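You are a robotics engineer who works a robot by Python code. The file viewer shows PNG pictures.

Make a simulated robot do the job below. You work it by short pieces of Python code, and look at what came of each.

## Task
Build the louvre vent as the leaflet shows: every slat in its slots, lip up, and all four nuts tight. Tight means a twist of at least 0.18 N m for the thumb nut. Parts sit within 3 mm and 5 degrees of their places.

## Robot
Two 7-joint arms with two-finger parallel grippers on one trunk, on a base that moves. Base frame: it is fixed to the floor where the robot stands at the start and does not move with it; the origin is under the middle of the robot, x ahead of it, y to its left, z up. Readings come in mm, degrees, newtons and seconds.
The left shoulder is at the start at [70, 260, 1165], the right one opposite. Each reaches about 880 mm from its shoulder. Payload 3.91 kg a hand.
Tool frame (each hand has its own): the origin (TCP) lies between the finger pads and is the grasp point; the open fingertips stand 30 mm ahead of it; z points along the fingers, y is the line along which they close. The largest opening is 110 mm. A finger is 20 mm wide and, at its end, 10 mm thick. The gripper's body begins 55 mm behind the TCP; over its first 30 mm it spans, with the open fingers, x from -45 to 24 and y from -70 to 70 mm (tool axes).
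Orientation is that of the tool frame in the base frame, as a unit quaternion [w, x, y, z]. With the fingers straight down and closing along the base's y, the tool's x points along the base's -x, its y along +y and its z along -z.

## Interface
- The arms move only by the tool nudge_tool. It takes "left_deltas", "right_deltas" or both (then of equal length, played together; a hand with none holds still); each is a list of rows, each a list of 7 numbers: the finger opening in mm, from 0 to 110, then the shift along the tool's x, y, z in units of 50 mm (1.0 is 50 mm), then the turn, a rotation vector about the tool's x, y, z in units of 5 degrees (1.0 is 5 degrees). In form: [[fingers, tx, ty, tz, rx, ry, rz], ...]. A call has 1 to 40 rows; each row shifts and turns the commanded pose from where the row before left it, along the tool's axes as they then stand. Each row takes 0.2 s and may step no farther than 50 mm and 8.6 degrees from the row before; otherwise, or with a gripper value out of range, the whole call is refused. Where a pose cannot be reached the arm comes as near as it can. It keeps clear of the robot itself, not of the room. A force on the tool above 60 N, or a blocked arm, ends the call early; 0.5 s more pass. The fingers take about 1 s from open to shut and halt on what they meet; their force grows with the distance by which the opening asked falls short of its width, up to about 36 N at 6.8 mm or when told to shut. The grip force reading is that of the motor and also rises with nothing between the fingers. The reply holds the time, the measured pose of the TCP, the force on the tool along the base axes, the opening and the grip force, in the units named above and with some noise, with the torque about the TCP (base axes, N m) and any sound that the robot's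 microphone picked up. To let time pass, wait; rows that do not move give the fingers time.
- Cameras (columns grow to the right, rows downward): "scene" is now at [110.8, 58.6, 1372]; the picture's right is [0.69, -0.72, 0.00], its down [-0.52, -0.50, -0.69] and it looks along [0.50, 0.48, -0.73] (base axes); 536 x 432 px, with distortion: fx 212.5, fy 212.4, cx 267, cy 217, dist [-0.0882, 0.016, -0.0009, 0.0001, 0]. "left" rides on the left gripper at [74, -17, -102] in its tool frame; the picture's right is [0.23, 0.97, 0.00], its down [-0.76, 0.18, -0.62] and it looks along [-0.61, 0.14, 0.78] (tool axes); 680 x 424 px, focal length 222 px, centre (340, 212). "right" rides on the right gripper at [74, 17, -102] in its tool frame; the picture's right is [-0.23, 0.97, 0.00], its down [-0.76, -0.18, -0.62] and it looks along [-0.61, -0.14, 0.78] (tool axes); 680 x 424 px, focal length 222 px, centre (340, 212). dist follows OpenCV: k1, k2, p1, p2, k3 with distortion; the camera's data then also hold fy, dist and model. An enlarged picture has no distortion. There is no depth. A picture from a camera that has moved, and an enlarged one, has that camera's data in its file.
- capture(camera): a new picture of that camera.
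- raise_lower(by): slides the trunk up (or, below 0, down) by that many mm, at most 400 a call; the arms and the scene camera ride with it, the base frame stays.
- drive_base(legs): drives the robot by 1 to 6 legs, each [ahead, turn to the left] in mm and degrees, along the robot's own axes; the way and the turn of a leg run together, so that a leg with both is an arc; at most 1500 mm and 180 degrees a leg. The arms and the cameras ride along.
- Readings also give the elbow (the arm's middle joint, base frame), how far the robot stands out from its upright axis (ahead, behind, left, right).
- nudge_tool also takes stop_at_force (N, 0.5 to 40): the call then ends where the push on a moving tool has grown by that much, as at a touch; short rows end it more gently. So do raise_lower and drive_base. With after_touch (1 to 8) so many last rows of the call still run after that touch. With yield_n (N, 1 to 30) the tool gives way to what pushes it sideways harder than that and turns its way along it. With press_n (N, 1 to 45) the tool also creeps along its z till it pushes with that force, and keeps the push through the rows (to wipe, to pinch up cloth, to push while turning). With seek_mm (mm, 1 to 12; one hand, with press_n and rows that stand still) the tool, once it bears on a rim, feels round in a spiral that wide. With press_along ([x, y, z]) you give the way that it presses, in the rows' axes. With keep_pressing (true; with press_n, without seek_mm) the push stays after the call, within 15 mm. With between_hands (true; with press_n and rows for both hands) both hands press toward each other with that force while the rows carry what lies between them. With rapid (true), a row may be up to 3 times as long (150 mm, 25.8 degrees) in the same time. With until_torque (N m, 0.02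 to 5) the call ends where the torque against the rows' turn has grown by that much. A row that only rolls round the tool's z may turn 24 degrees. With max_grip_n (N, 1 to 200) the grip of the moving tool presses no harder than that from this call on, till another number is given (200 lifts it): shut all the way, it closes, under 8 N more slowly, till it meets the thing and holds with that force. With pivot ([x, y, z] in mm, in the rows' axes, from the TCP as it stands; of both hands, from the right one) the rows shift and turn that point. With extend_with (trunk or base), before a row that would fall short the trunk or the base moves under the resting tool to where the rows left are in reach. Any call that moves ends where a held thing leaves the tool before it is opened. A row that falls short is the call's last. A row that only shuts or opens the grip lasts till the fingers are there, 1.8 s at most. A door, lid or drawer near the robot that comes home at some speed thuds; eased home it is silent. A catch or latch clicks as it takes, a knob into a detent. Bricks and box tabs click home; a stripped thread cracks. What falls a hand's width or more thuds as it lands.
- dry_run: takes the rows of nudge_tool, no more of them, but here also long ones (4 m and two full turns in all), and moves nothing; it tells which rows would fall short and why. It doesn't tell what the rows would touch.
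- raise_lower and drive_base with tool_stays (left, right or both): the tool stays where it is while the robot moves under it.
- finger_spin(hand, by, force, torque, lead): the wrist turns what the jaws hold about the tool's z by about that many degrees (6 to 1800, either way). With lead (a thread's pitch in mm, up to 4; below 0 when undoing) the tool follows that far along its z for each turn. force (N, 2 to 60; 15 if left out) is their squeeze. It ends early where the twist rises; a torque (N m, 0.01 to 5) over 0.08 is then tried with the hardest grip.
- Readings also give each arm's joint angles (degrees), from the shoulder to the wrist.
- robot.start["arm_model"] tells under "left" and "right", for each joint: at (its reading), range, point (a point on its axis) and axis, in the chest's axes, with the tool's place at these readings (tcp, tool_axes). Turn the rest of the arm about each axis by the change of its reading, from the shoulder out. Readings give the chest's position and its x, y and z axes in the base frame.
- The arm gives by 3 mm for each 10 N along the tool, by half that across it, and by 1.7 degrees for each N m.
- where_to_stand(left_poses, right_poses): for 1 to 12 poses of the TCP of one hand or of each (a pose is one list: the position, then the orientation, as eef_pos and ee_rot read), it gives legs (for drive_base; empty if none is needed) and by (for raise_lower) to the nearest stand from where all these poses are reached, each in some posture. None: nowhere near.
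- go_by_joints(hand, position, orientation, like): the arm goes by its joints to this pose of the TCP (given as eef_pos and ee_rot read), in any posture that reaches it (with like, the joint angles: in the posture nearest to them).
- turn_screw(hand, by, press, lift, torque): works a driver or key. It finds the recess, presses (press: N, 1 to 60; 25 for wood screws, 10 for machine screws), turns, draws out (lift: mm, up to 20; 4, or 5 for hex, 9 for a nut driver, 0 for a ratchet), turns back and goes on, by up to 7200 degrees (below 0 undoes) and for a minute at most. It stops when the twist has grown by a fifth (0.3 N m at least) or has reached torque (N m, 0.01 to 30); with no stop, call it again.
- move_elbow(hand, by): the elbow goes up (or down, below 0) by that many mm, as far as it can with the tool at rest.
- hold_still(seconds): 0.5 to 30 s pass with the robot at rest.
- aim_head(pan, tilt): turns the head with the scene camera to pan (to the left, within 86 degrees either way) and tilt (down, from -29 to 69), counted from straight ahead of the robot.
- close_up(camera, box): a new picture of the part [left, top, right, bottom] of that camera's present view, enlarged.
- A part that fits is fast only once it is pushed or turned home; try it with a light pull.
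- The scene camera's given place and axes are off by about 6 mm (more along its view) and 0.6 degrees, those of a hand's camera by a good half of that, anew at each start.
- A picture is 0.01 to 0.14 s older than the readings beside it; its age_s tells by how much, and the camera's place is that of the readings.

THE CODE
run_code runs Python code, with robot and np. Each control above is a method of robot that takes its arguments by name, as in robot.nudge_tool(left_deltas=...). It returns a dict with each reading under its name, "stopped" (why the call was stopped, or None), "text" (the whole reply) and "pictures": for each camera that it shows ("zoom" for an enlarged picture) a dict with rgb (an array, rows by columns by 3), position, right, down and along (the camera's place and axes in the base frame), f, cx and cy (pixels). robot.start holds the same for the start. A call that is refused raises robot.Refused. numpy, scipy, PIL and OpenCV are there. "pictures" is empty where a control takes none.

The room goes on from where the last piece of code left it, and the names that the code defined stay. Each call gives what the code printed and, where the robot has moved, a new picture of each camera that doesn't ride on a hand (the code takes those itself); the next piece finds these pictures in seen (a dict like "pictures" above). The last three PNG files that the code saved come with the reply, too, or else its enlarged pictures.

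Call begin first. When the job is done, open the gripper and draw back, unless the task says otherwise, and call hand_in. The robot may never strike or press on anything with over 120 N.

Request:
begin()

```text
The code runs in /workdir/runs/start0.
time: 0.0
left_eef_pos: [394.8, 494.8, 1103.6]
left_ee_rot: [0.0, -0.001, 1.0, 0.001]
left_contact_force: [0.3, 0.6, -0.5]
left_moment: [0.02, 0.0, 0.0]
left_gripper_width: 110.0
left_finger_force: 0.1
left_joint angles: [-12.2, 130.6, 13.6, 113.3, -70.0, 34.8, 129.0]
left_elbow: [154.4, 543.7, 1404.3]
right_eef_pos: [311.7, 55.3, 1211.7]
right_ee_rot: [0.0, -0.001, 1.0, 0.0]
right_contact_force: [-0.9, 0.1, -0.9]
right_moment: [-0.04, -0.02, -0.01]
right_gripper_width: 110.1
right_finger_force: 0.0
right_joint angles: [148.4, -3.5, -92.5, 103.5, -62.5, 53.9, -150.2]
right_elbow: [270.0, -203.7, 1480.8]
trunk travel left (down, up): [-675.0, 265.0]
robot x, y, heading: [-2.2, -4.4, -0.1]
stands out: [449.0, 284.0, 626.0, 323.0]
chest position: [0.2, -0.5, 1164.6]
chest axes: [[1.0, 0.0, -0.0001], [0.0, 1.0, -0.0002], [0.0001, 0.0002, 1.0]]
head pan, tilt: [43.9, 46.5]
at 0 s; pictures: scene
```

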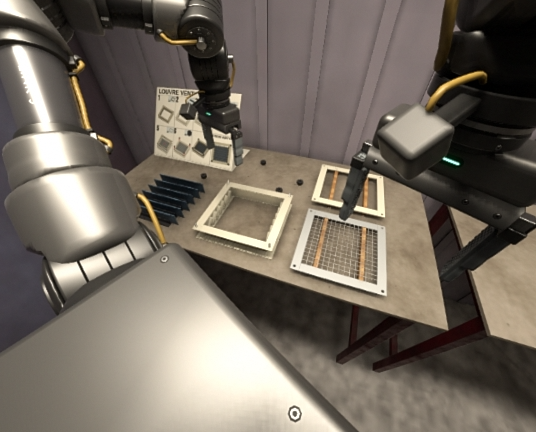

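```python
from PIL import Image
import cv2, json
def save(p,name,scale=1):
    im=Image.fromarray(np.asarray(p['rgb']).astype(np.uint8))
    if scale!=1: im=im.resize((int(im.width*scale),int(im.height*scale)),Image.LANCZOS)
    im.save(name)
print(robot.start.keys())
print(robot.start['arm_model'])
r=robot.close_up(camera='scene',box=[145,80,255,175]); save(r['pictures']['zoom'],'a.png')
print({k:v for k,v in r['pictures']['zoom'].items() if k!='rgb'}, r['pictures']['zoom']['rgb'].shape)
r=robot.capture(camera='left'); save(r['pictures']['left'],'b.png',1.5)
print({k:v for k,v in r['pictures']['left'].items() if k!='rgb'})
r=robot.capture(camera='right'); save(r['pictures']['right'],'c.png',1.5)
```

```text
dict_keys(['stopped', 'text', 'time', 'left_eef_pos', 'left_ee_rot', 'left_contact_force', 'left_moment', 'left_gripper_width', 'left_finger_force', 'left_joint angles', 'left_elbow', 'right_eef_pos', 'right_ee_rot', 'right_contact_force', 'right_moment', 'right_gripper_width', 'right_finger_force', 'right_joint angles', 'right_elbow', 'trunk travel left (down, up)', 'robot x, y, heading', 'stands out', 'chest position', 'chest axes', 'head pan, tilt', 'pictures', 'arm_model'])
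{'left': {'at': [-12.21, 130.56, 13.56, 113.29, -70.04, 34.85, 129.03], 'range': [[-66.0, 170.0], [-23.0, 147.0], [-147.0, 147.0], [2.0, 144.0], [-84.0, 84.0], [-115.0, 115.0], [-172.0, 172.0]], 'point': [[69.9, 187.5, 0.1], [69.9, 259.9, 0.1], [85.5, 346.1, 72.3], [152.5, 542.6, 239.7], [366.5, 460.1, 192.4], [394.4, 494.5, 128.8], [394.4, 494.6, 73.8]], 'axis': [[0.0, -1.0, -0.0002], [0.9774, 0.0001, -0.2115], [-0.1375, -0.7596, -0.6357], [0.0731, 0.6323, -0.7713], [-0.5168, -0.6374, -0.5715], [-0.7768, 0.6298, 0.0001], [0.0, -0.0002, 1.0]], 'slides': [False, False, False, False, False, False, False], 'tcp': [394.4, 494.6, -61.2], 'tool_axes': [[-1.0, 0.0, 0.0], [0.0, 1.0, 0.0002], [0.0, 0.0002, -1.0]]}, 'right': {'at': [148.4, -3.49, -92.5, 103.54, -62.46, 53.94, -150.19], 'range': [[-66.0, 170.0], [-23.0, 147.0], [-147.0, 147.0], [2.0, 144.0], [-84.0, 84.0], [-115.0, 115.0], [-172.0, 172.0]], 'point': [[69.9, -188.1, 0.0], [69.9, -260.4, 0.0], [129.2, -253.5, 96.5], [267.9, -206.5, 319.4], [256.5, 24.2, 281.5], [310.9, 55.5, 235.9], [310.9, 55.5, 180.9]], 'axis': [[0.0, -1.0, -0.0002], [0.8517, 0.0001, -0.5239], [0.523, 0.0607, 0.8502], [-0.8523, 0.0434, 0.5212], [0.5097, 0.2925, 0.8091], [-0.4982, 0.8671, 0.0003], [0.0009, 0.0009, -1.0]], 'slides': [False, False, False, False, False, False, False], 'tcp': [311.0, 55.6, 45.9], 'tool_axes': [[-1.0, -0.0012, -0.0009], [-0.0012, 1.0, 0.0009], [0.0009, 0.0009, -1.0]]}}
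{'position': array([ 110.8,   58.6, 1372. ]), 'right': array([ 6.930e-01, -7.209e-01,  1.000e-04]), 'down': array([-0.5233, -0.5031, -0.6878]), 'along': array([ 0.4959,  0.4766, -0.7259]), 'f': 888.5, 'cx': 565.1, 'cy': 610.1, 'age_s': 0.033} (434, 536, 3)
{'position': array([ 322.4,  477.7, 1205.8]), 'right': array([-2.288e-01,  9.735e-01, -8.000e-04]), 'down': array([0.7622, 0.1796, 0.6219]), 'along': array([ 0.6055,  0.1417, -0.783 ]), 'f': 222.5, 'cx': 340.0, 'cy': 212.0, 'age_s': 0.052}
at 0 s; pictures: a.png, b.png, c.png
```

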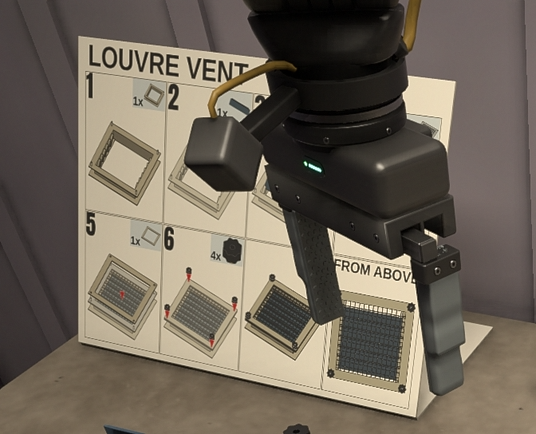

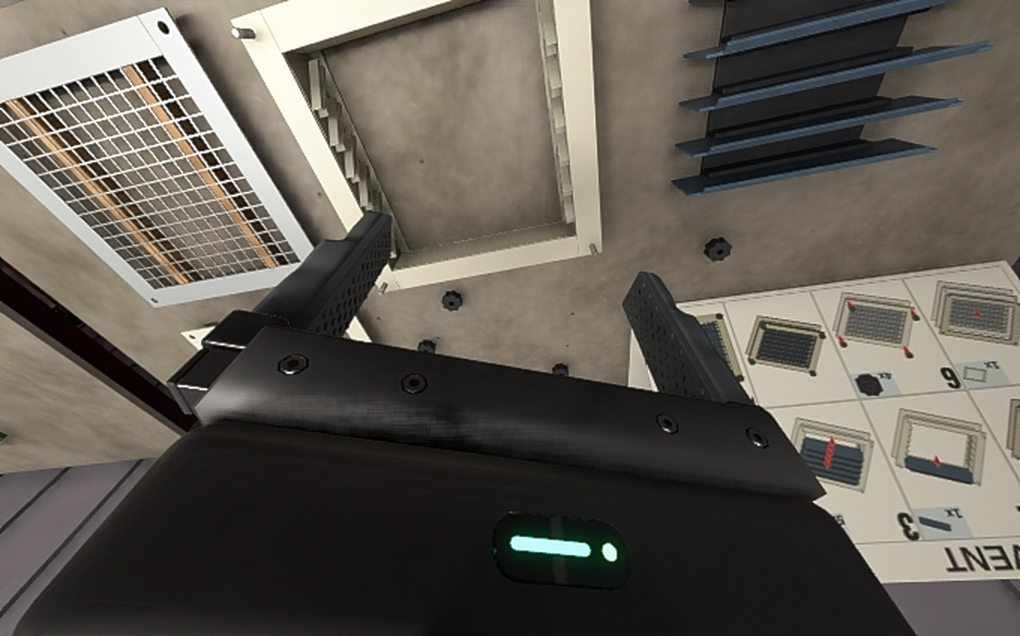

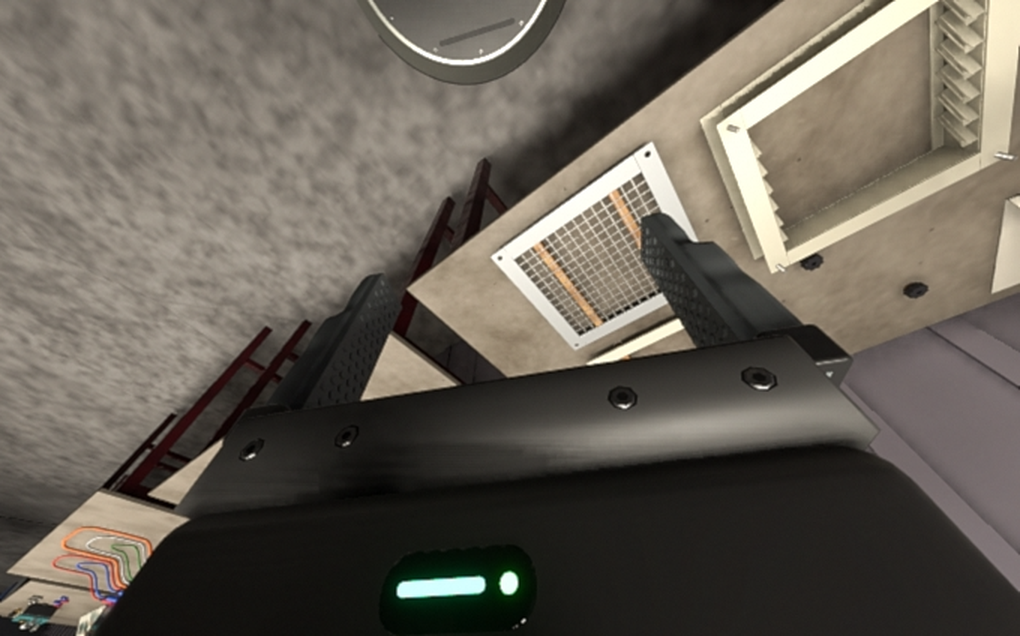

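```python
from scipy.spatial.transform import Rotation as Rot
np.set_printoptions(precision=2,suppress=True,linewidth=160)
S={'r':robot.start}
def q2R(q): return Rot.from_quat([q[1],q[2],q[3],q[0]]).as_matrix()
def R2q(R):
    x,y,z,w=Rot.from_matrix(R).as_quat(); return [float(w),float(x),float(y),float(z)]
def upd(r):
    if 'left_eef_pos' in r: S['r']=r
    return r
def pose(h):
    r=S['r']; return np.array(r[h+'_eef_pos'],float), q2R(r[h+'_ee_rot'])
G={'left':110.,'right':110.}
def rows_to(h,p1,R1,g=None,step=40,astep=7,p0=None,R0=None,nmin=1):
    if p0 is None: p0,R0=pose(h)
    if g is None: g=G[h]
    p1=np.array(p1,float)
    rv=Rot.from_matrix(R0.T@R1).as_rotvec()
    n=max(nmin,int(np.ceil(np.linalg.norm(p1-p0)/step)),int(np.ceil(np.degrees(np.linalg.norm(rv))/astep)))
    rows=[];R=R0.copy();dp=(p1-p0)/n;dR=Rot.from_rotvec(rv/n).as_matrix()
    for i in range(n):
        t=R.T@dp/50
        rows.append([float(g)]+[float(v) for v in t]+[float(v) for v in np.degrees(rv/n)/5])
        R=R@dR
    return rows
def brief(h,r=None):
    r=r or S['r']
    p=np.array(r[h+'_eef_pos']);R=q2R(r[h+'_ee_rot'])
    print(h,'t',r['time'],'p',p,'z',R[:,2].round(3),'y',R[:,1].round(3),'F',r[h+'_contact_force'],'M',r[h+'_moment'],'w',r[h+'_gripper_width'],'gf',r[h+'_finger_force'],'stop',r['stopped'])
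    for l in r['text'].split('\n'):
        k=l.split(':')[0]
        if k not in robot.start and not l.startswith('at '): print('   >',l)
def move(h,p1,R1=None,g=None,step=40,astep=7,quiet=False,nmin=1,**kw):
    if R1 is None: R1=pose(h)[1]
    if g is not None: G[h]=g
    rows=rows_to(h,p1,R1,g,step,astep,nmin=nmin)
    for i in range(0,len(rows),40):
        r=upd(robot.nudge_tool(**{h+'_deltas':rows[i:i+40]},**kw))
        if r['stopped']: break
    if not quiet: brief(h)
    return r
def zoom(cam,box,name=None,scale=1):
    r=robot.close_up(camera=cam,box=[int(b) for b in box]);p=r['pictures']['zoom']
    if name: save(p,name,scale)
    return p
def cap(cam,name=None,scale=1):
    r=robot.capture(camera=cam);p=r['pictures'][cam]
    if name: save(p,name,scale)
    return p
p,R=pose('left')
r=move('left',p+[-100,30,120])
print(r['text']);print(r['pictures'].keys())
z=zoom('scene',[150,82,250,172],'a.png',2)
```

```text
left t 2.0 p [ 295.   524.7 1223.7] z [-0.  0. -1.] y [-0.  1.  0.] F [0.4, -0.4, 0.8] M [-0.01, -0.02, -0.04] w 110.0 gf 0.0 stop None
   > left joints allow a turn about the tool's z of: [280.0, -60.0]
time: 2.0
left_eef_pos: [295.0, 524.7, 1223.7]
left_ee_rot: [0.0, -0.001, 1.0, 0.001]
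left_contact_force: [0.4, -0.4, 0.8]
left_moment: [-0.01, -0.02, -0.04]
left_gripper_width: 110.0
left_finger_force: 0.0
left_joint angles: [11.5, 143.2, -3.4, 111.1, -77.8, 52.3, 109.6]
left_elbow: [39.1, 488.2, 1466.8]
right_eef_pos: [312.3, 57.5, 1210.6]
right_ee_rot: [0.0, -0.001, 1.0, 0.0]
right_contact_force: [-0.3, -0.7, -1.1]
right_moment: [-0.01, 0.01, 0.04]
right_gripper_width: 110.1
right_finger_force: 0.1
right_joint angles: [148.4, -3.5, -92.5, 103.4, -62.5, 54.0, -150.3]
right_elbow: [270.0, -203.7, 1480.8]
left joints allow a turn about the tool's z of: [280.0, -60.0]
trunk travel left (down, up): [-675.0, 265.0]
robot x, y, heading: [-2.2, -4.4, -0.1]
stands out: [365.0, 284.0, 595.0, 323.0]
chest position: [0.5, -0.3, 1164.2]
chest axes: [[1.0, 0.0001, -0.0004], [-0.0001, 1.0, -0.0004], [0.0004, 0.0004, 1.0]]
head pan, tilt: [43.9, 46.5]
dict_keys([])
at 2 s; pictures: scene, a.png
```

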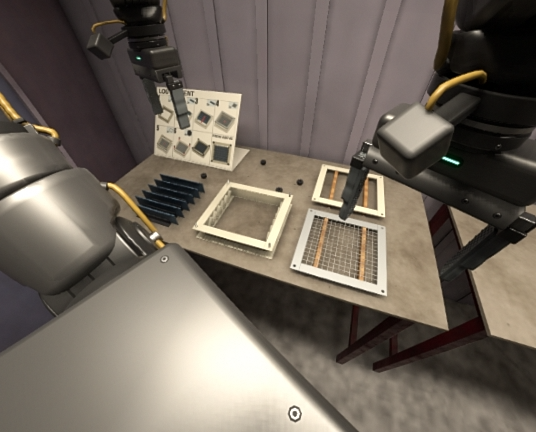

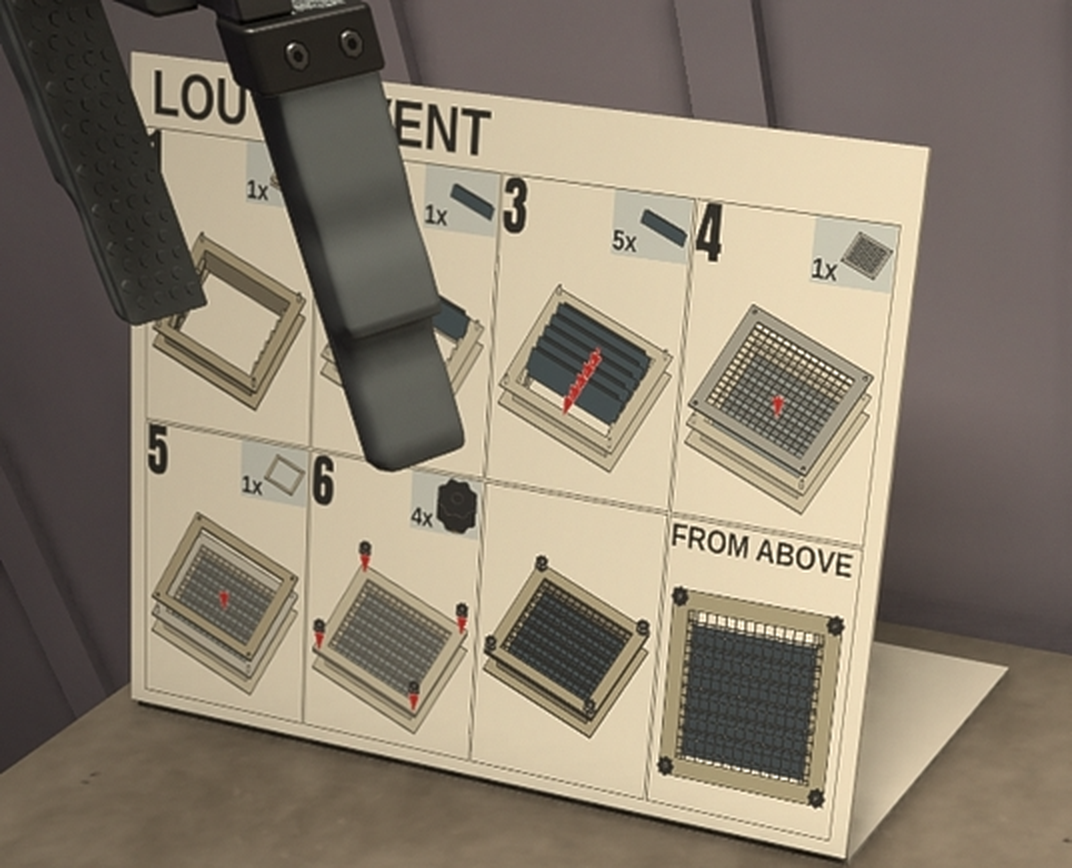

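```python
p,R=pose('left')
r=move('left',p+[0,0,70])
z=zoom('scene',[150,90,205,135],'a.png',2)
z=zoom('scene',[130,165,215,232],'b.png',2)
z=zoom('scene',[188,170,300,262],'c.png',2)
```

```text
left t 3.7 p [ 294.4  525.8 1259.7] z [-0.  0. -1.] y [-0.  1.  0.] F [0.8, 0.2, -0.5] M [0.02, -0.01, -0.02] w 110.0 gf 0.0 stop None
   > left hand out of reach, approached as far as the arm can: row 2 (row 2: joint 2, 5 at its end (1 is at the shoulder); short by 34.0 mm and 0.0 degrees)
   > left joints allow a turn about the tool's z of: [270.0, -70.0]
at 4 s; pictures: scene, a.png, b.png, c.png
```

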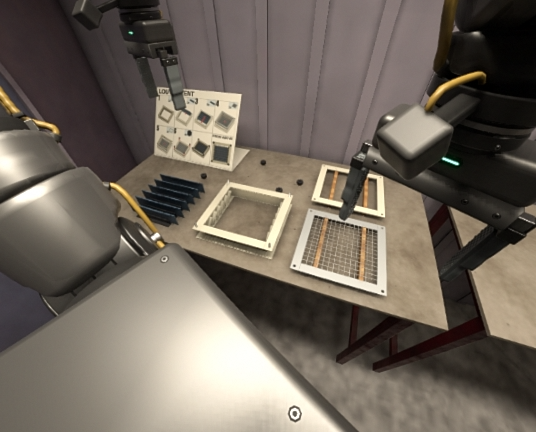

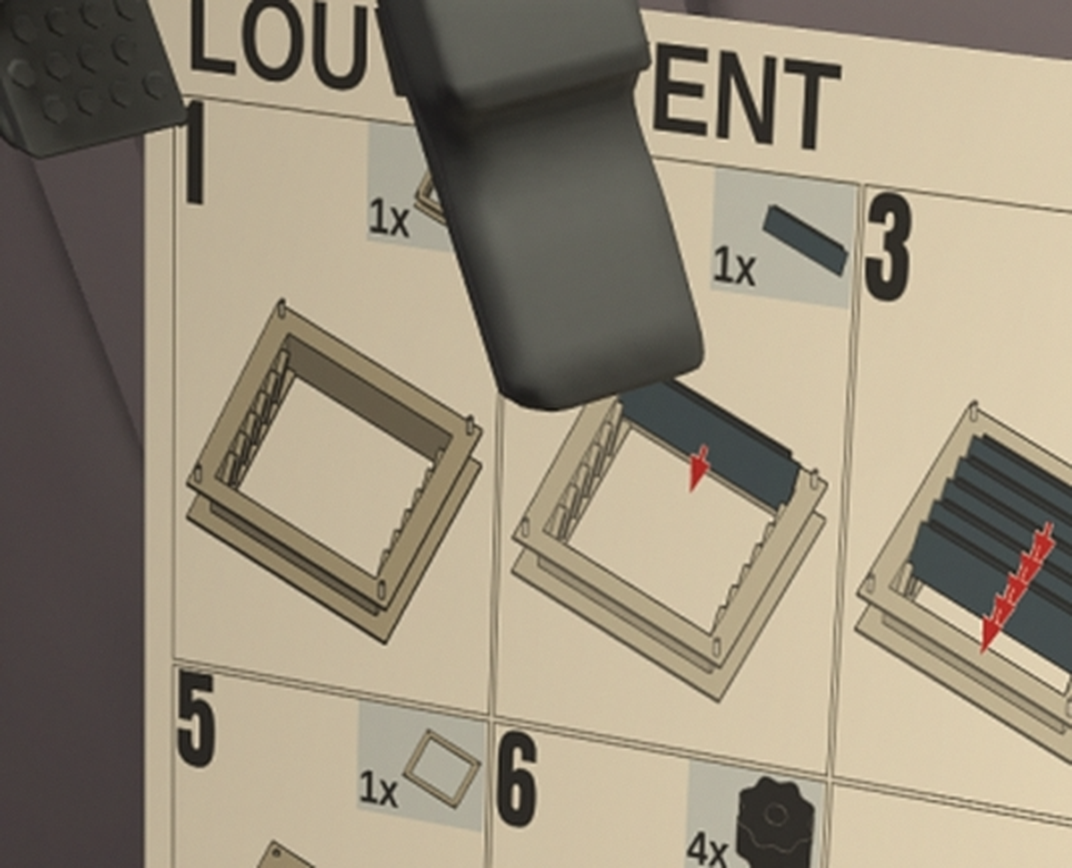

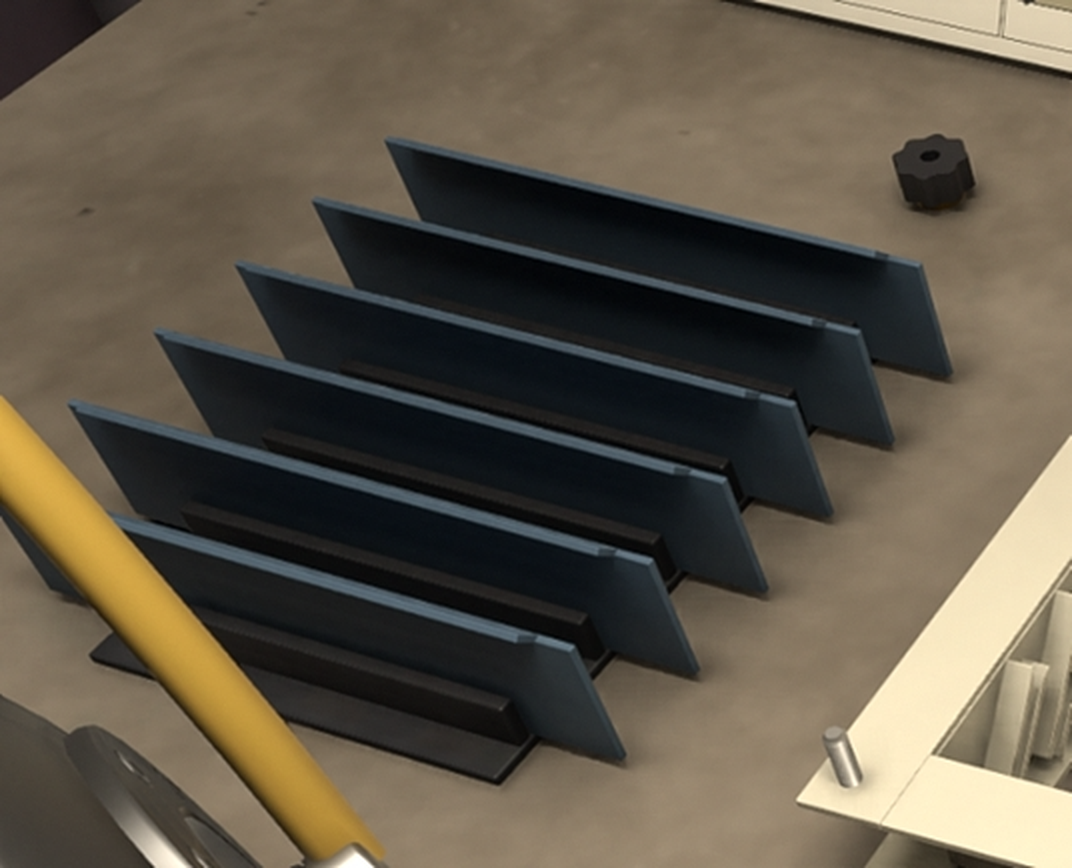

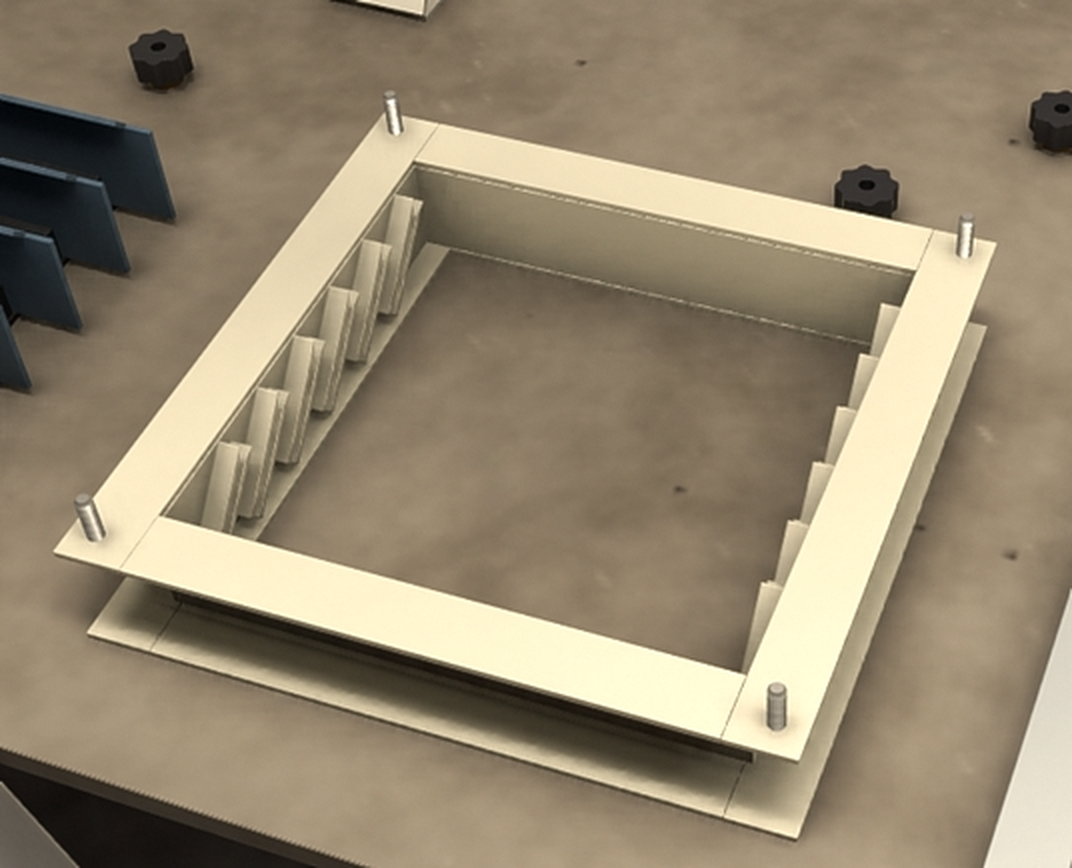

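```python
def ray(p,u,v):
    if 'dist' in p and p['dist'] is not None:
        K=np.array([[p['f'],0,p['cx']],[0,p.get('fy',p['f']),p['cy']],[0,0,1]])
        x,y=cv2.undistortPoints(np.array([[[u,v]]],float),K,np.array(p['dist'],float))[0,0]
    else: x=(u-p['cx'])/p['f'];y=(v-p['cy'])/p['f']
    d=x*np.array(p['right'])+y*np.array(p['down'])+np.array(p['along'])
    return np.array(p['position'],float),d/np.linalg.norm(d)
def proj(p,P):
    P=np.asarray(P,float);d=P-np.array(p['position'])
    z=d@np.array(p['along']);x=d@np.array(p['right'])/z;y=d@np.array(p['down'])/z
    if 'dist' in p and p['dist'] is not None:
        k1,k2,p1,p2,k3=p['dist'];r2=x*x+y*y;k=1+k1*r2+k2*r2*r2+k3*r2**3
        x,y=x*k+2*p1*x*y+p2*(r2+2*x*x),y*k+p1*(r2+2*y*y)+2*p2*x*y
    return np.stack([p['cx']+p['f']*x,p['cy']+p.get('fy',p['f'])*y],-1)
def onz(p,u,v,z):
    o,d=ray(p,u,v);return o+d*(z-o[2])/d[2]
def tri(obs):
    A=np.zeros((3,3));b=np.zeros(3);rs=[ray(*o) for o in obs]
    for o,d in rs:
        M=np.eye(3)-np.outer(d,d);A+=M;b+=M@o
    P=np.linalg.solve(A,b)
    return P,[round(float(np.linalg.norm(np.cross(P-o,d))),2) for o,d in rs]
L0={'position': np.array([ 322.4,  477.7, 1205.8]), 'right': np.array([-2.288e-01,  9.735e-01, -8.000e-04]), 'down': np.array([0.7622, 0.1796, 0.6219]), 'along': np.array([ 0.6055,  0.1417, -0.783 ]), 'f': 222.5, 'cx': 340.0, 'cy': 212.0}
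zc=z
print({k:v for k,v in seen['scene'].items() if k!='rgb'})
for n,a,b in [('NR',(250,34),(777,722)),('FL',(592,247),(395,130)),('FR',(386,285),(965,252)),('nut',(718,250),(158,47))]:
    print(n,tri([(L0,a[0]/1.5,a[1]/1.5),(zc,b[0]/2,b[1]/2)]))
```

```text
{'position': array([ 110.8,   58.5, 1372. ]), 'right': array([ 0.69, -0.72,  0.  ]), 'down': array([-0.52, -0.5 , -0.69]), 'along': array([ 0.5 ,  0.48, -0.73]), 'f': 212.5, 'cx': 267.0, 'cy': 217.0, 'fy': 212.4, 'dist': array([-0.09,  0.02, -0.  ,  0.  ,  0.  ]), 'model': 'radial', 'age_s': 0.041}
NR (array([358.09, 291.16, 891.  ]), [3.53, 3.53])
FL (array([458.76, 594.  , 892.21]), [3.76, 3.76])
FR (array([559.99, 386.49, 887.79]), [4.82, 4.82])
nut (array([437.77, 733.6 , 875.34]), [4.43, 4.43])
at 4 s; pictures: none, as the robot has not moved
```

```python
def rect(p,origin,ex,ey,W,H,res,name=None,grid=None):
    # image: col along ex, row along -ey ; origin = top-left 3D point
    ex=np.array(ex,float);ey=np.array(ey,float)
    cc,rr=np.meshgrid(np.arange(int(W/res)),np.arange(int(H/res)))
    P=np.array(origin,float)+cc[...,None]*res*ex-rr[...,None]*res*ey
    uv=proj(p,P).astype(np.float32)
    im=cv2.remap(np.asarray(p['rgb']).astype(np.uint8),uv[...,0],uv[...,1],cv2.INTER_CUBIC)
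    if name: Image.fromarray(im).save(name)
    return im
sc=seen['scene']
im=rect(sc,[1000,1100,845],[0,-1,0],[1,0,0],1400,1000,1.25)
for x in range(0,1001,100):
    r_=int((1000-x)/1.25);cv2.line(im,(0,r_),(im.shape[1],r_),(0,255,0),1);cv2.putText(im,str(x),(2,r_-2),0,0.4,(255,255,0))
for y in range(-300,1101,100):
    c=int((1100-y)/1.25);cv2.line(im,(c,0),(c,im.shape[0]),(0,255,0),1);cv2.putText(im,str(y),(c+2,12),0,0.4,(255,255,0))
Image.fromarray(im).save('a.png')
zoom('scene',[285,155,400,300],'b.png',2);
```

```text
at 4 s; pictures: a.png, b.png
```

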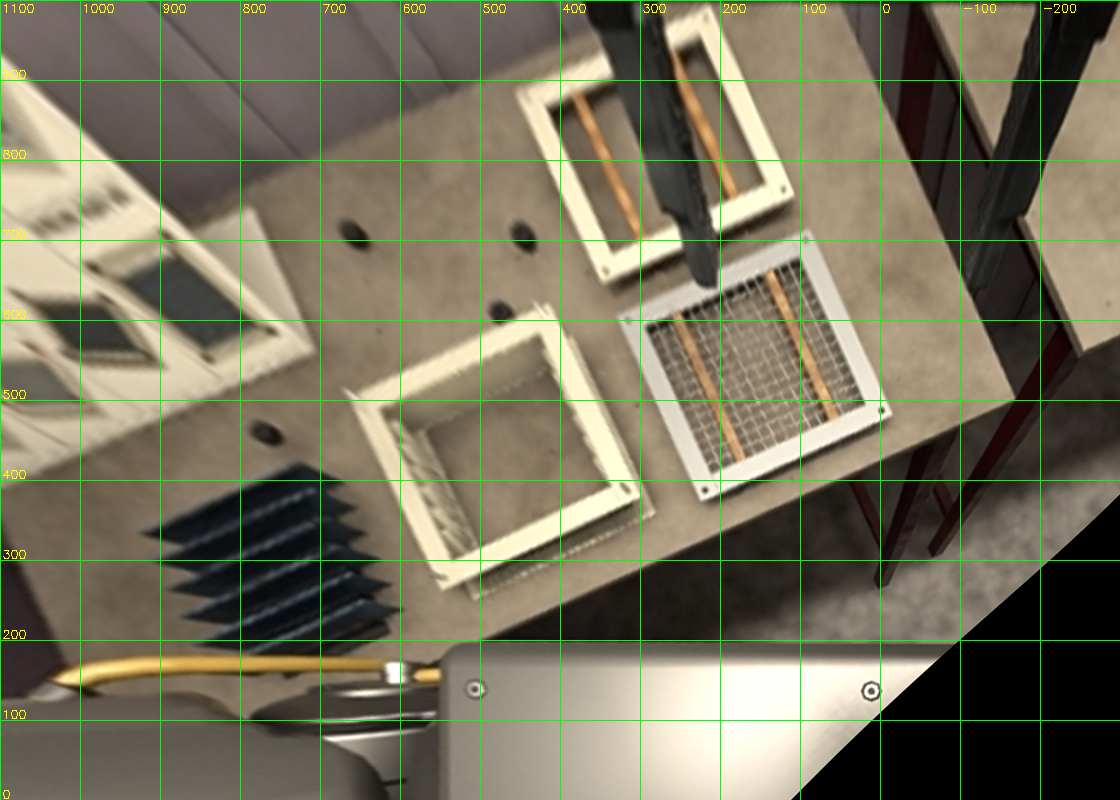

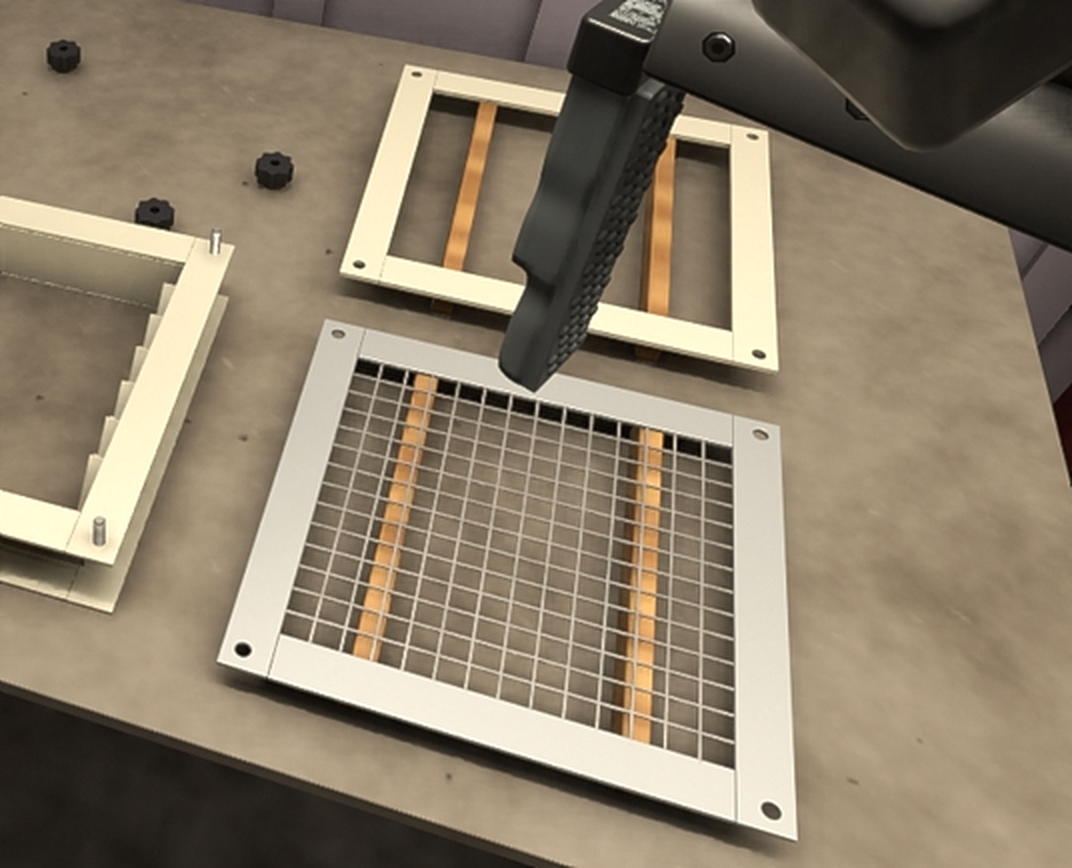

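```python
ims=[]
for pan,tilt in [(86,30),(0,45),(-70,40),(44,46)]:
    r=upd(robot.aim_head(pan=pan,tilt=tilt))
    ims.append(cap('scene')['rgb'])
Image.fromarray(np.vstack([np.hstack(ims[:2]),np.hstack(ims[2:])]).astype(np.uint8)).save('a.png')
for n,b in [('NL',(55,552)),('NR',(800,758)),('FR',(997,243))]:
    print(n,onz(zc,b[0]/2,b[1]/2,885))
```

```text
NL [251.59 507.55 885.  ]
NR [360.23 279.54 885.  ]
FR [581.43 384.17 885.  ]
at 11 s; pictures: scene, a.png
```

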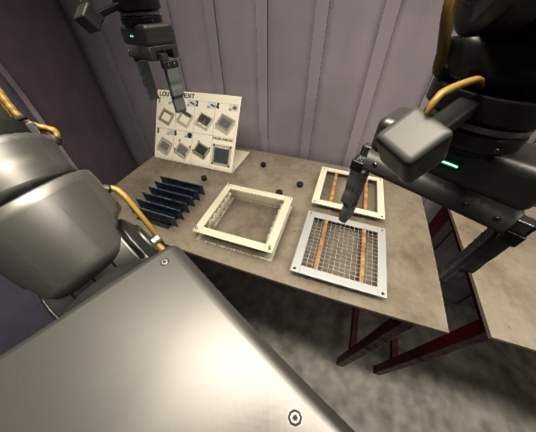

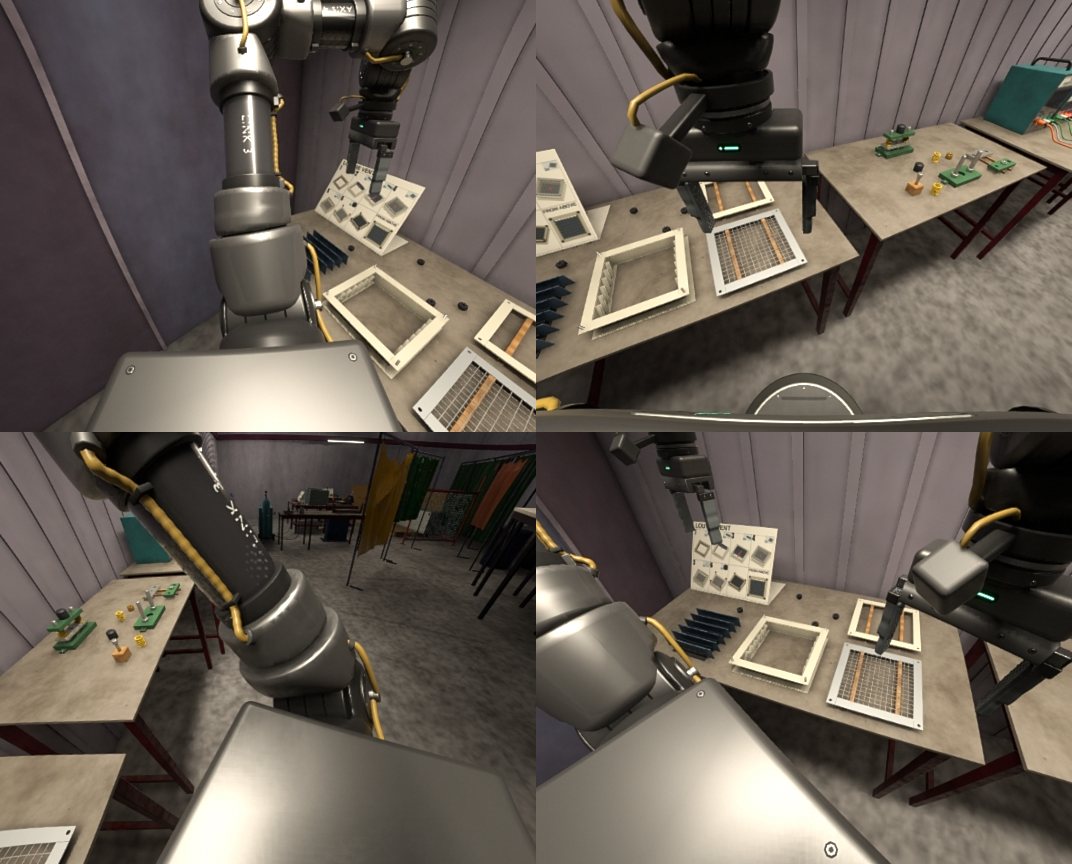

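```python
r=upd(robot.drive_base(legs=[[0,25]]));print(r['text'])
r=upd(robot.aim_head(pan=15,tilt=48))
from scipy.optimize import least_squares
AM=robot.start['arm_model']
def fk(h,q,full=False):
    m=AM[h];T=np.eye(4);pts=[]
    for i in range(7):
        a=np.array(m['axis'][i]);a=a/np.linalg.norm(a);p=np.array(m['point'][i])
        pts.append(T[:3,:3]@p+T[:3,3])
        Ri=Rot.from_rotvec(a*np.radians(q[i]-m['at'][i])).as_matrix()
        Ti=np.eye(4);Ti[:3,:3]=Ri;Ti[:3,3]=p-Ri@p;T=T@Ti
    P=T[:3,:3]@np.array(m['tcp'])+T[:3,3];R=T[:3,:3]@np.array(m['tool_axes']).T
    return (P,R,np.array(pts)) if full else (P,R)
def chest(r=None):
    r=r or S['r'];return np.array(r['chest position']),np.array(r['chest axes']).T
for h in ['left','right']:
    P,R=fk(h,S['r'][h+'_joint angles']);c,C=chest();print(c+C@P,pose(h)[0],(C@R-pose(h)[1]).round(3).ravel())
```

```text
time: 13.5
left_eef_pos: [45.6, 600.8, 1260.4]
left_ee_rot: [0.001, -0.216, 0.976, -0.001]
left_contact_force: [-0.3, -0.2, -0.6]
left_moment: [-0.01, 0.01, -0.03]
left_gripper_width: 110.0
left_finger_force: 0.0
left_joint angles: [9.5, 147.3, -3.0, 104.5, -82.3, 57.0, 101.8]
left_elbow: [-154.0, 442.4, 1483.0]
right_eef_pos: [258.1, 182.4, 1210.6]
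right_ee_rot: [0.0, -0.217, 0.976, -0.001]
right_contact_force: [0.2, 0.5, -0.2]
right_moment: [-0.01, 0.01, 0.0]
right_gripper_width: 110.1
right_finger_force: 0.0
right_joint angles: [148.3, -3.5, -92.5, 103.6, -62.4, 53.9, -150.2]
right_elbow: [329.0, -77.1, 1485.2]
trunk travel left (down, up): [-675.0, 265.0]
robot x, y, heading: [-1.8, 2.9, 25.1]
stands out: [364.0, 284.0, 595.0, 323.0]
chest position: [-0.2, 0.7, 1164.6]
chest axes: [[0.9065, 0.4222, 0.0002], [-0.4222, 0.9065, -0.0007], [-0.0005, 0.0005, 1.0]]
head pan, tilt: [43.9, 46.1]
[  46.01  600.48 1259.52] [  46.7  600.1 1260.3] [ 0. -0.  0. -0. -0. -0. -0. -0.  0.]
[ 258.48  182.39 1209.35] [ 258.6  182.1 1210.5] [ 0. -0. -0. -0. -0.  0.  0.  0. -0.]
at 15 s; pictures: scene
```

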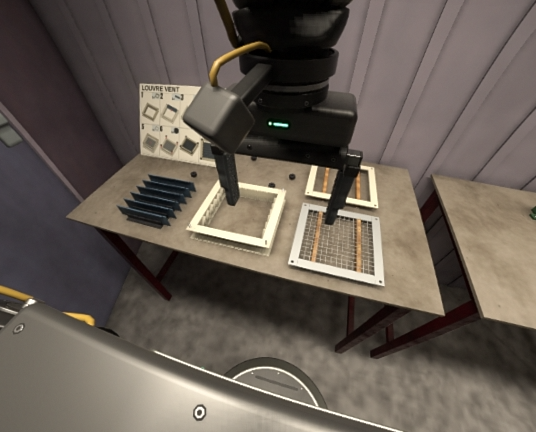

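```python
TH=25.3
WB=Rot.from_euler('z',TH,degrees=True).as_matrix()   # W -> base
def Rz(a): return Rot.from_euler('z',a,degrees=True).as_matrix()
def Ry(a): return Rot.from_euler('y',a,degrees=True).as_matrix()
def Rx(a): return Rot.from_euler('x',a,degrees=True).as_matrix()
DOWN=np.diag([-1.,1,-1])
def pose(h,r=None):
    r=r or S['r']; return WB.T@np.array(r[h+'_eef_pos'],float), WB.T@q2R(r[h+'_ee_rot'])
def force(h,r=None):
    r=r or S['r']; return WB.T@np.array(r[h+'_contact_force'],float), WB.T@np.array(r[h+'_moment'],float)
def brief(h,r=None):
    r=r or S['r'];p,R=pose(h,r);F,M=force(h,r)
    print(h,'t',r['time'],'p',p.round(1),'z',np.round(R[:,2],3).tolist(),'y',np.round(R[:,1],3).tolist(),'F',F.round(1),'M',M,'w',r[h+'_gripper_width'],'gf',r[h+'_finger_force'],'stop',r['stopped'],'q',np.round(r[h+'_joint angles']).astype(int).tolist())
    for l in r['text'].split('\n'):
        k=l.split(':')[0]
        if k not in robot.start and not l.startswith('at ') and 'joints allow' not in l: print('   >',l)
def toW(p):
    p=dict(p)
    for k in ['position','right','down','along']: p[k]=WB.T@np.array(p[k],float)
    return p
def zoom(cam,box,name=None,scale=1):
    r=robot.close_up(camera=cam,box=[int(b) for b in box]);p=toW(r['pictures']['zoom'])
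    if cam!='scene': p['tp'],p['tR']=pose(cam)
    p['cam']=cam
    if name: save(p,name,scale)
    return p
def cap(cam,name=None,scale=1):
    r=robot.capture(camera=cam);upd(r);p=toW(r['pictures'][cam]);p['cam']=cam
    if cam!='scene': p['tp'],p['tR']=pose(cam)
    if name: save(p,name,scale)
    return p
def chest(r=None):
    r=r or S['r'];return WB.T@np.array(r['chest position']),WB.T@np.array(r['chest axes']).T
def rod(a,t):
    K=np.array([[0,-a[2],a[1]],[a[2],0,-a[0]],[-a[1],a[0],0]]);return np.eye(3)+np.sin(t)*K+(1-np.cos(t))*K@K
AMn={h:dict(a=[np.array(a)/np.linalg.norm(a) for a in AM[h]['axis']],p=np.array(AM[h]['point']),at=np.array(AM[h]['at']),lo=np.array(AM[h]['range'])[:,0],hi=np.array(AM[h]['range'])[:,1],tcp=np.array(AM[h]['tcp']),R=np.array(AM[h]['tool_axes']).T) for h in AM}
def fk(h,q):
    m=AMn[h];R=np.eye(3);t=np.zeros(3);pts=[];ax=[]
    for i in range(7):
        a=m['a'][i];p=m['p'][i];pts.append(R@p+t);ax.append(R@a)
        Ri=rod(a,np.radians(q[i]-m['at'][i]));t=t+R@(p-Ri@p);R=R@Ri
    return R@m['tcp']+t,R@m['R'],np.array(pts),np.array(ax)
def ik1(h,P,R,q0,it=60,null=0.15):
    m=AMn[h];q=np.array(q0,float);mid=(m['lo']+m['hi'])/2;half=(m['hi']-m['lo'])/2
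    for k in range(it):
        p,Rc,pts,ax=fk(h,q)
        e=np.r_[(P-p)/300,Rot.from_matrix(R@Rc.T).as_rotvec()]
        J=np.vstack([np.cross(ax,p-pts).T/300,ax.T])
        Ji=J.T@np.linalg.inv(J@J.T+1e-4*np.eye(6));dq=Ji@e
        if k<it-8:
            s=(q-mid)/half;dq+=(np.eye(7)-Ji@J)@(-null*s**5*3)
        n=np.abs(dq).max()
        if n>0.4:dq*=0.4/n
        q=np.clip(q+np.degrees(dq),m['lo'],m['hi'])
    p,Rc,pts,ax=fk(h,q)
    err=np.linalg.norm(P-p)+np.degrees(np.linalg.norm(Rot.from_matrix(R@Rc.T).as_rotvec()))*3
    return q,err,float(np.minimum(q-m['lo'],m['hi']-q).min()),pts
rng=np.random.default_rng(0)
def ik(h,P,R,c=None,C=None,n=12):
    if c is None: c=chest()[0]
    if C is None: C=chest()[1]
    Pc=C.T@(np.array(P,float)-c);Rc=C.T@R;m=AMn[h];out=[]
    for i in range(n):
        q,err,mg,pts=ik1(h,Pc,Rc,rng.uniform(m['lo'],m['hi']))
        if err<2 and not any(np.abs(q-o[1]).max()<15 for o in out): out.append((round(mg),q.round(),(c+pts@C.T)[3].round()))
    return sorted(out,key=lambda o:-o[0])
def gbj(h,P,R,like=None):
    kw={} if like is None else {'like':[float(x) for x in like]}
    r=upd(robot.go_by_joints(hand=h,position=[float(x) for x in WB@np.array(P,float)],orientation=R2q(WB@R),**kw));brief(h);return r
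brief('left');brief('right')
for o in ik('right',[380,-330,1150],DOWN): print(o)
for yaw in [90,-90]:
  for cz in [1165,1300,1420]:
    c=np.array([0,0,cz])
    print('yaw',yaw,cz)
    for P,tilt in [([640,235,880],45),([480,235,880],45),([480,550,890],0),([640,550,890],0)]:
        R=Ry(tilt)@Rz(yaw)@DOWN
        print(P,R[:,2],ik('left',P,R,c,n=8)[:2])
```

```text
left t 14.8 p [ 298.7  522.6 1260.3] z [0.0, 0.0, -1.0] y [0.006, 1.0, 0.0] F [ 0.6 -0.2 -0.1] M [ 0.01 -0.   -0.03] w 110.0 gf 0.1 stop None q [10, 147, -3, 104, -82, 57, 102]
right t 14.8 p [ 311.6   54.1 1210.5] z [-0.0, -0.002, -1.0] y [0.004, 1.0, -0.002] F [ 0.7 -0.2  0.8] M [ 0.   -0.02  0.03] w 110.1 gf 0.0 stop None q [148, -4, -92, 104, -62, 54, -150]
(7, array([-18., 140.,  42., 127., -66.,  43., 163.]), array([ 183., -491., 1443.]))
(2, array([ 151.,   47., -120.,  127.,  -82.,   42.,  162.]), array([ 215., -517., 1402.]))
yaw 90 1165
[640, 235, 880] [-0.71  0.   -0.71] []
[480, 235, 880] [-0.71  0.   -0.71] []
[480, 550, 890] [ 0.  0. -1.] [(21, array([105.,   7., 114.,  91.,  63.,  14., -98.]), array([ 434.,  334., 1248.])), (13, array([ -49.,  134.,    4.,   95.,  -35.,   23., -141.]), array([ 292.,  530., 1314.]))]
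[640, 550, 890] [ 0.  0. -1.] [(14, array([ 72.,  32.,  14.,  17., -70., -95., 125.]), array([ 383.,  465., 1098.])), (13, array([ 75.,  20.,   3.,  15.,  70., -92.,  -0.]), array([ 422.,  391., 1105.]))]
yaw 90 1300
[640, 235, 880] [-0.71  0.   -0.71] []
[480, 235, 880] [-0.71  0.   -0.71] []
[480, 550, 890] [ 0.  0. -1.] [(18, array([ 85.,   8., 114.,  78.,  66.,  -1., -87.]), array([ 439.,  340., 1252.])), (1, array([  23.,   18.,   29.,   86.,    8., -114.,   50.]), array([235., 387., 982.]))]
[640, 550, 890] [ 0.  0. -1.] [(23, array([ 58.,  20.,  15.,  25.,  31., -85.,  35.]), array([ 387.,  394., 1137.]))]
yaw 90 1420
[640, 235, 880] [-0.71  0.   -0.71] []
[480, 235, 880] [-0.71  0.   -0.71] [(7, array([  47.,   -4.,  -10.,   14.,   35., -108.,   61.]), array([ 367.,  223., 1184.]))]
[480, 550, 890] [ 0.  0. -1.] [(22, array([ 22.,  16.,  38.,  66., -28., -93.,  78.]), array([ 227.,  382., 1096.])), (16, array([ 63.,  10., 102.,  53.,  68., -17., -62.]), array([ 396.,  351., 1246.]))]
[640, 550, 890] [ 0.  0. -1.] []
yaw -90 1165
[640, 235, 880] [-0.71  0.   -0.71] []
[480, 235, 880] [-0.71  0.   -0.71] []
[480, 550, 890] [ 0.  0. -1.] [(22, array([106.,   8., 115.,  91.,  62.,  15.,  82.]), array([ 433.,  336., 1252.])), (15, array([-51., 129.,  13.,  94., -44.,  21.,  35.]), array([ 281.,  548., 1296.]))]
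[640, 550, 890] [ 0.  0. -1.] [(13, array([ 74.,  33.,  11.,  15., -70., -92., -54.]), array([ 384.,  467., 1105.])), (5, array([  63.,   25.,   30.,   37.,  -55., -110.,  -72.]), array([ 383.,  434., 1037.]))]
yaw -90 1300
[640, 235, 880] [-0.71  0.   -0.71] []
[480, 235, 880] [-0.71  0.   -0.71] []
[480, 550, 890] [ 0.  0. -1.] [(19, array([ 85.,   9., 116.,  78.,  65.,   0.,  92.]), array([ 440.,  342., 1257.])), (16, array([ 76.,  63., -99.,  78., -68.,  -2.,  15.]), array([ 266.,  581., 1247.]))]
[640, 550, 890] [ 0.  0. -1.] [(24, array([ 56.,  27.,  14.,  26., -30., -85., -89.]), array([ 365.,  436., 1136.]))]
yaw -90 1420
[640, 235, 880] [-0.71  0.   -0.71] []
[480, 235, 880] [-0.71  0.   -0.71] [(5, array([  46.,   -4.,  -11.,   16.,   34., -110., -118.]), array([ 362.,  225., 1178.]))]
[480, 550, 890] [ 0.  0. -1.] [(23, array([ 53.,  53., -80.,  57., -61.,  -7.,   0.]), array([ 277.,  543., 1273.])), (16, array([ 63.,  10., 103.,  54.,  68., -17., 117.]), array([ 397.,  351., 1247.]))]
[640, 550, 890] [ 0.  0. -1.] []
at 15 s; pictures: none, as the robot has not moved
```

```python
def dry(h,p1,R1=None,p0=None,R0=None):
    if R1 is None: R1=pose(h)[1]
    r=robot.dry_run(**{h+'_deltas':rows_to(h,p1,R1,p0=p0,R0=R0)});print('dry:',r['text'][:600])
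dry('right',[400,-230,1130],DOWN)
dry('left',[560,260,1080],DOWN)
dry('left',[560,260,1080],Rz(-90)@DOWN)
dry('left',[560,260,1080],Rz(90)@DOWN)
```

```text
dry: right hand would fall short: row 8 (row 8: joint 3, 7 at its end (1 is at the shoulder); short by 27.0 mm and 0.0 degrees; the last pose is in reach with the trunk moved by -100.0 mm; with extend_with the robot looks for a place from which the rows are in reach)
dry: left hand would fall short: row 10, 11 (row 10: joint 2, 5 at its end (1 is at the shoulder); short by 6.0 mm and 0.0 degrees; another posture of the arm reaches the last pose; with extend_with the robot looks for a place from which the rows are in reach)
dry: left hand would fall short: row 12, 13 (row 12: joint 2, 5 at its end (1 is at the shoulder); short by 11.0 mm and 2.0 degrees; another posture of the arm reaches the last pose; with extend_with the robot looks for a place from which the rows are in reach)
dry: left hand would fall short: row 6, 7, 8, 9, 10, 11, 12, 13 (row 6: joint 5, 7 at its end (1 is at the shoulder); short by 20.0 mm and 4.0 degrees; another posture of the arm reaches the last pose; with extend_with the robot looks for a place from which the rows are in reach)
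at 15 s; pictures: scene
```

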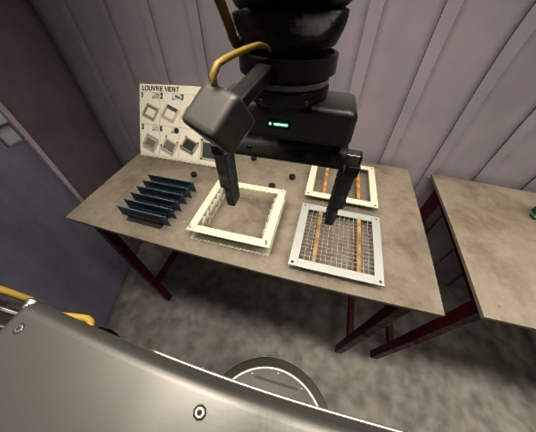

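```python
r=upd(robot.raise_lower(by=200));brief('left');brief('right');print(chest())
for h,P,R in [('right',[420,-330,1150],DOWN),('right',[420,-330,1050],DOWN),('left',[540,260,1060],DOWN),('left',[540,260,1060],Rz(90)@DOWN),('left',[540,260,1060],Rz(-90)@DOWN)]:
    print(h,P,R[:,0])
    for o in ik(h,P,R,n=16): print('  ',o)
```

```text
left t 17.9 p [ 297.3  522.6 1457.9] z [0.0, 0.0, -1.0] y [0.006, 1.0, 0.0] F [-0.1 -0.7  0.4] M [-0.02 -0.02 -0.03] w 110.0 gf 0.1 stop None q [10, 147, -3, 104, -83, 57, 102]
right t 17.9 p [ 311.7   55.4 1410.2] z [-0.0, -0.002, -1.0] y [0.004, 1.0, -0.002] F [ 0.7 -0.6 -0.3] M [ 0.   -0.01 -0.02] w 110.1 gf 0.1 stop None q [149, -3, -93, 103, -62, 54, -150]
(array([   1.15,    0.79, 1363.5 ]), array([[ 1.  ,  0.01,  0.  ],
       [-0.01,  1.  ,  0.  ],
       [-0.  , -0.  ,  1.  ]]))
right [420, -330, 1150] [-1.  0.  0.]
   (7, array([ 117.,   50., -118.,  128.,  -75.,   10.,  165.]), array([ 311., -532., 1472.]))
   (6, array([-48., 139.,  37., 128., -55.,  11., 166.]), array([ 306., -497., 1542.]))
   (0, array([124., -23., 129., 129.,  53.,  11., 171.]), array([ 377., -137., 1549.]))
right [420, -330, 1050] [-1.  0.  0.]
   (11, array([  98.,   50., -114.,  123.,  -73.,   -5.,  161.]), array([ 331., -534., 1389.]))
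   (3, array([-63., 141.,  33., 124., -47.,  -2., 164.]), array([ 352., -486., 1478.]))
left [540, 260, 1060] [-1.  0.  0.]
   (11, array([  97.,   33., -111.,   97.,  -73.,    4.,  154.]), array([ 405.,  441., 1394.]))
left [540, 260, 1060] [-0. -1.  0.]
   (16, array([ 100.,   32., -116.,   98.,  -68.,    6., -115.]), array([ 406.,  436., 1409.]))
left [540, 260, 1060] [-0.  1.  0.]
   (15, array([ 100.,   32., -115.,   98.,  -69.,    5.,   65.]), array([ 406.,  437., 1406.]))
at 18 s; pictures: scene
```

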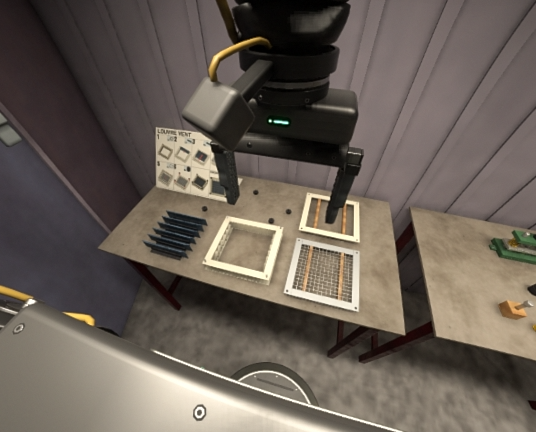

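```python
dry('right',[460,-330,1200],Rz(-90)@DOWN)
dry('right',[460,-330,1200],Rz(90)@DOWN)
r=move('right',[460,-330,1200],Rz(-90)@DOWN)
r=gbj('left',[540,260,1100],Rz(-90)@DOWN,like=[100,32,-115,98,-69,5,65])
c1=cap('left','a.png',1.5)
```

```text
dry: every row is in reach
dry: right hand would fall short: row 4, 5, 6, 7, 8, 9, 10, 11, 12, 13 (row 4: joint 1, 7 at its end (1 is at the shoulder); short by 4.0 mm and 1.0 degrees; another posture of the arm reaches the last pose; with extend_with the robot looks for a place from which the rows are in reach)
right t 21.2 p [ 459.7 -331.  1198.1] z [-0.002, 0.006, -1.0] y [1.0, -0.004, -0.002] F [-0.3 -0.4  0.6] M [-0.02  0.01  0.03] w 110.1 gf 0.1 stop None q [126, 45, -125, 118, -71, 19, -111]
left t 25.5 p [ 539.3  260.4 1100.1] z [0.0, 0.0, -1.0] y [1.0, 0.0, 0.0] F [-0.3 -0.1  0.3] M [-0.02  0.03 -0.02] w 110.0 gf 0.0 stop None q [105, 32, -116, 99, -70, 10, 66]
at 26 s; pictures: scene, a.png
```

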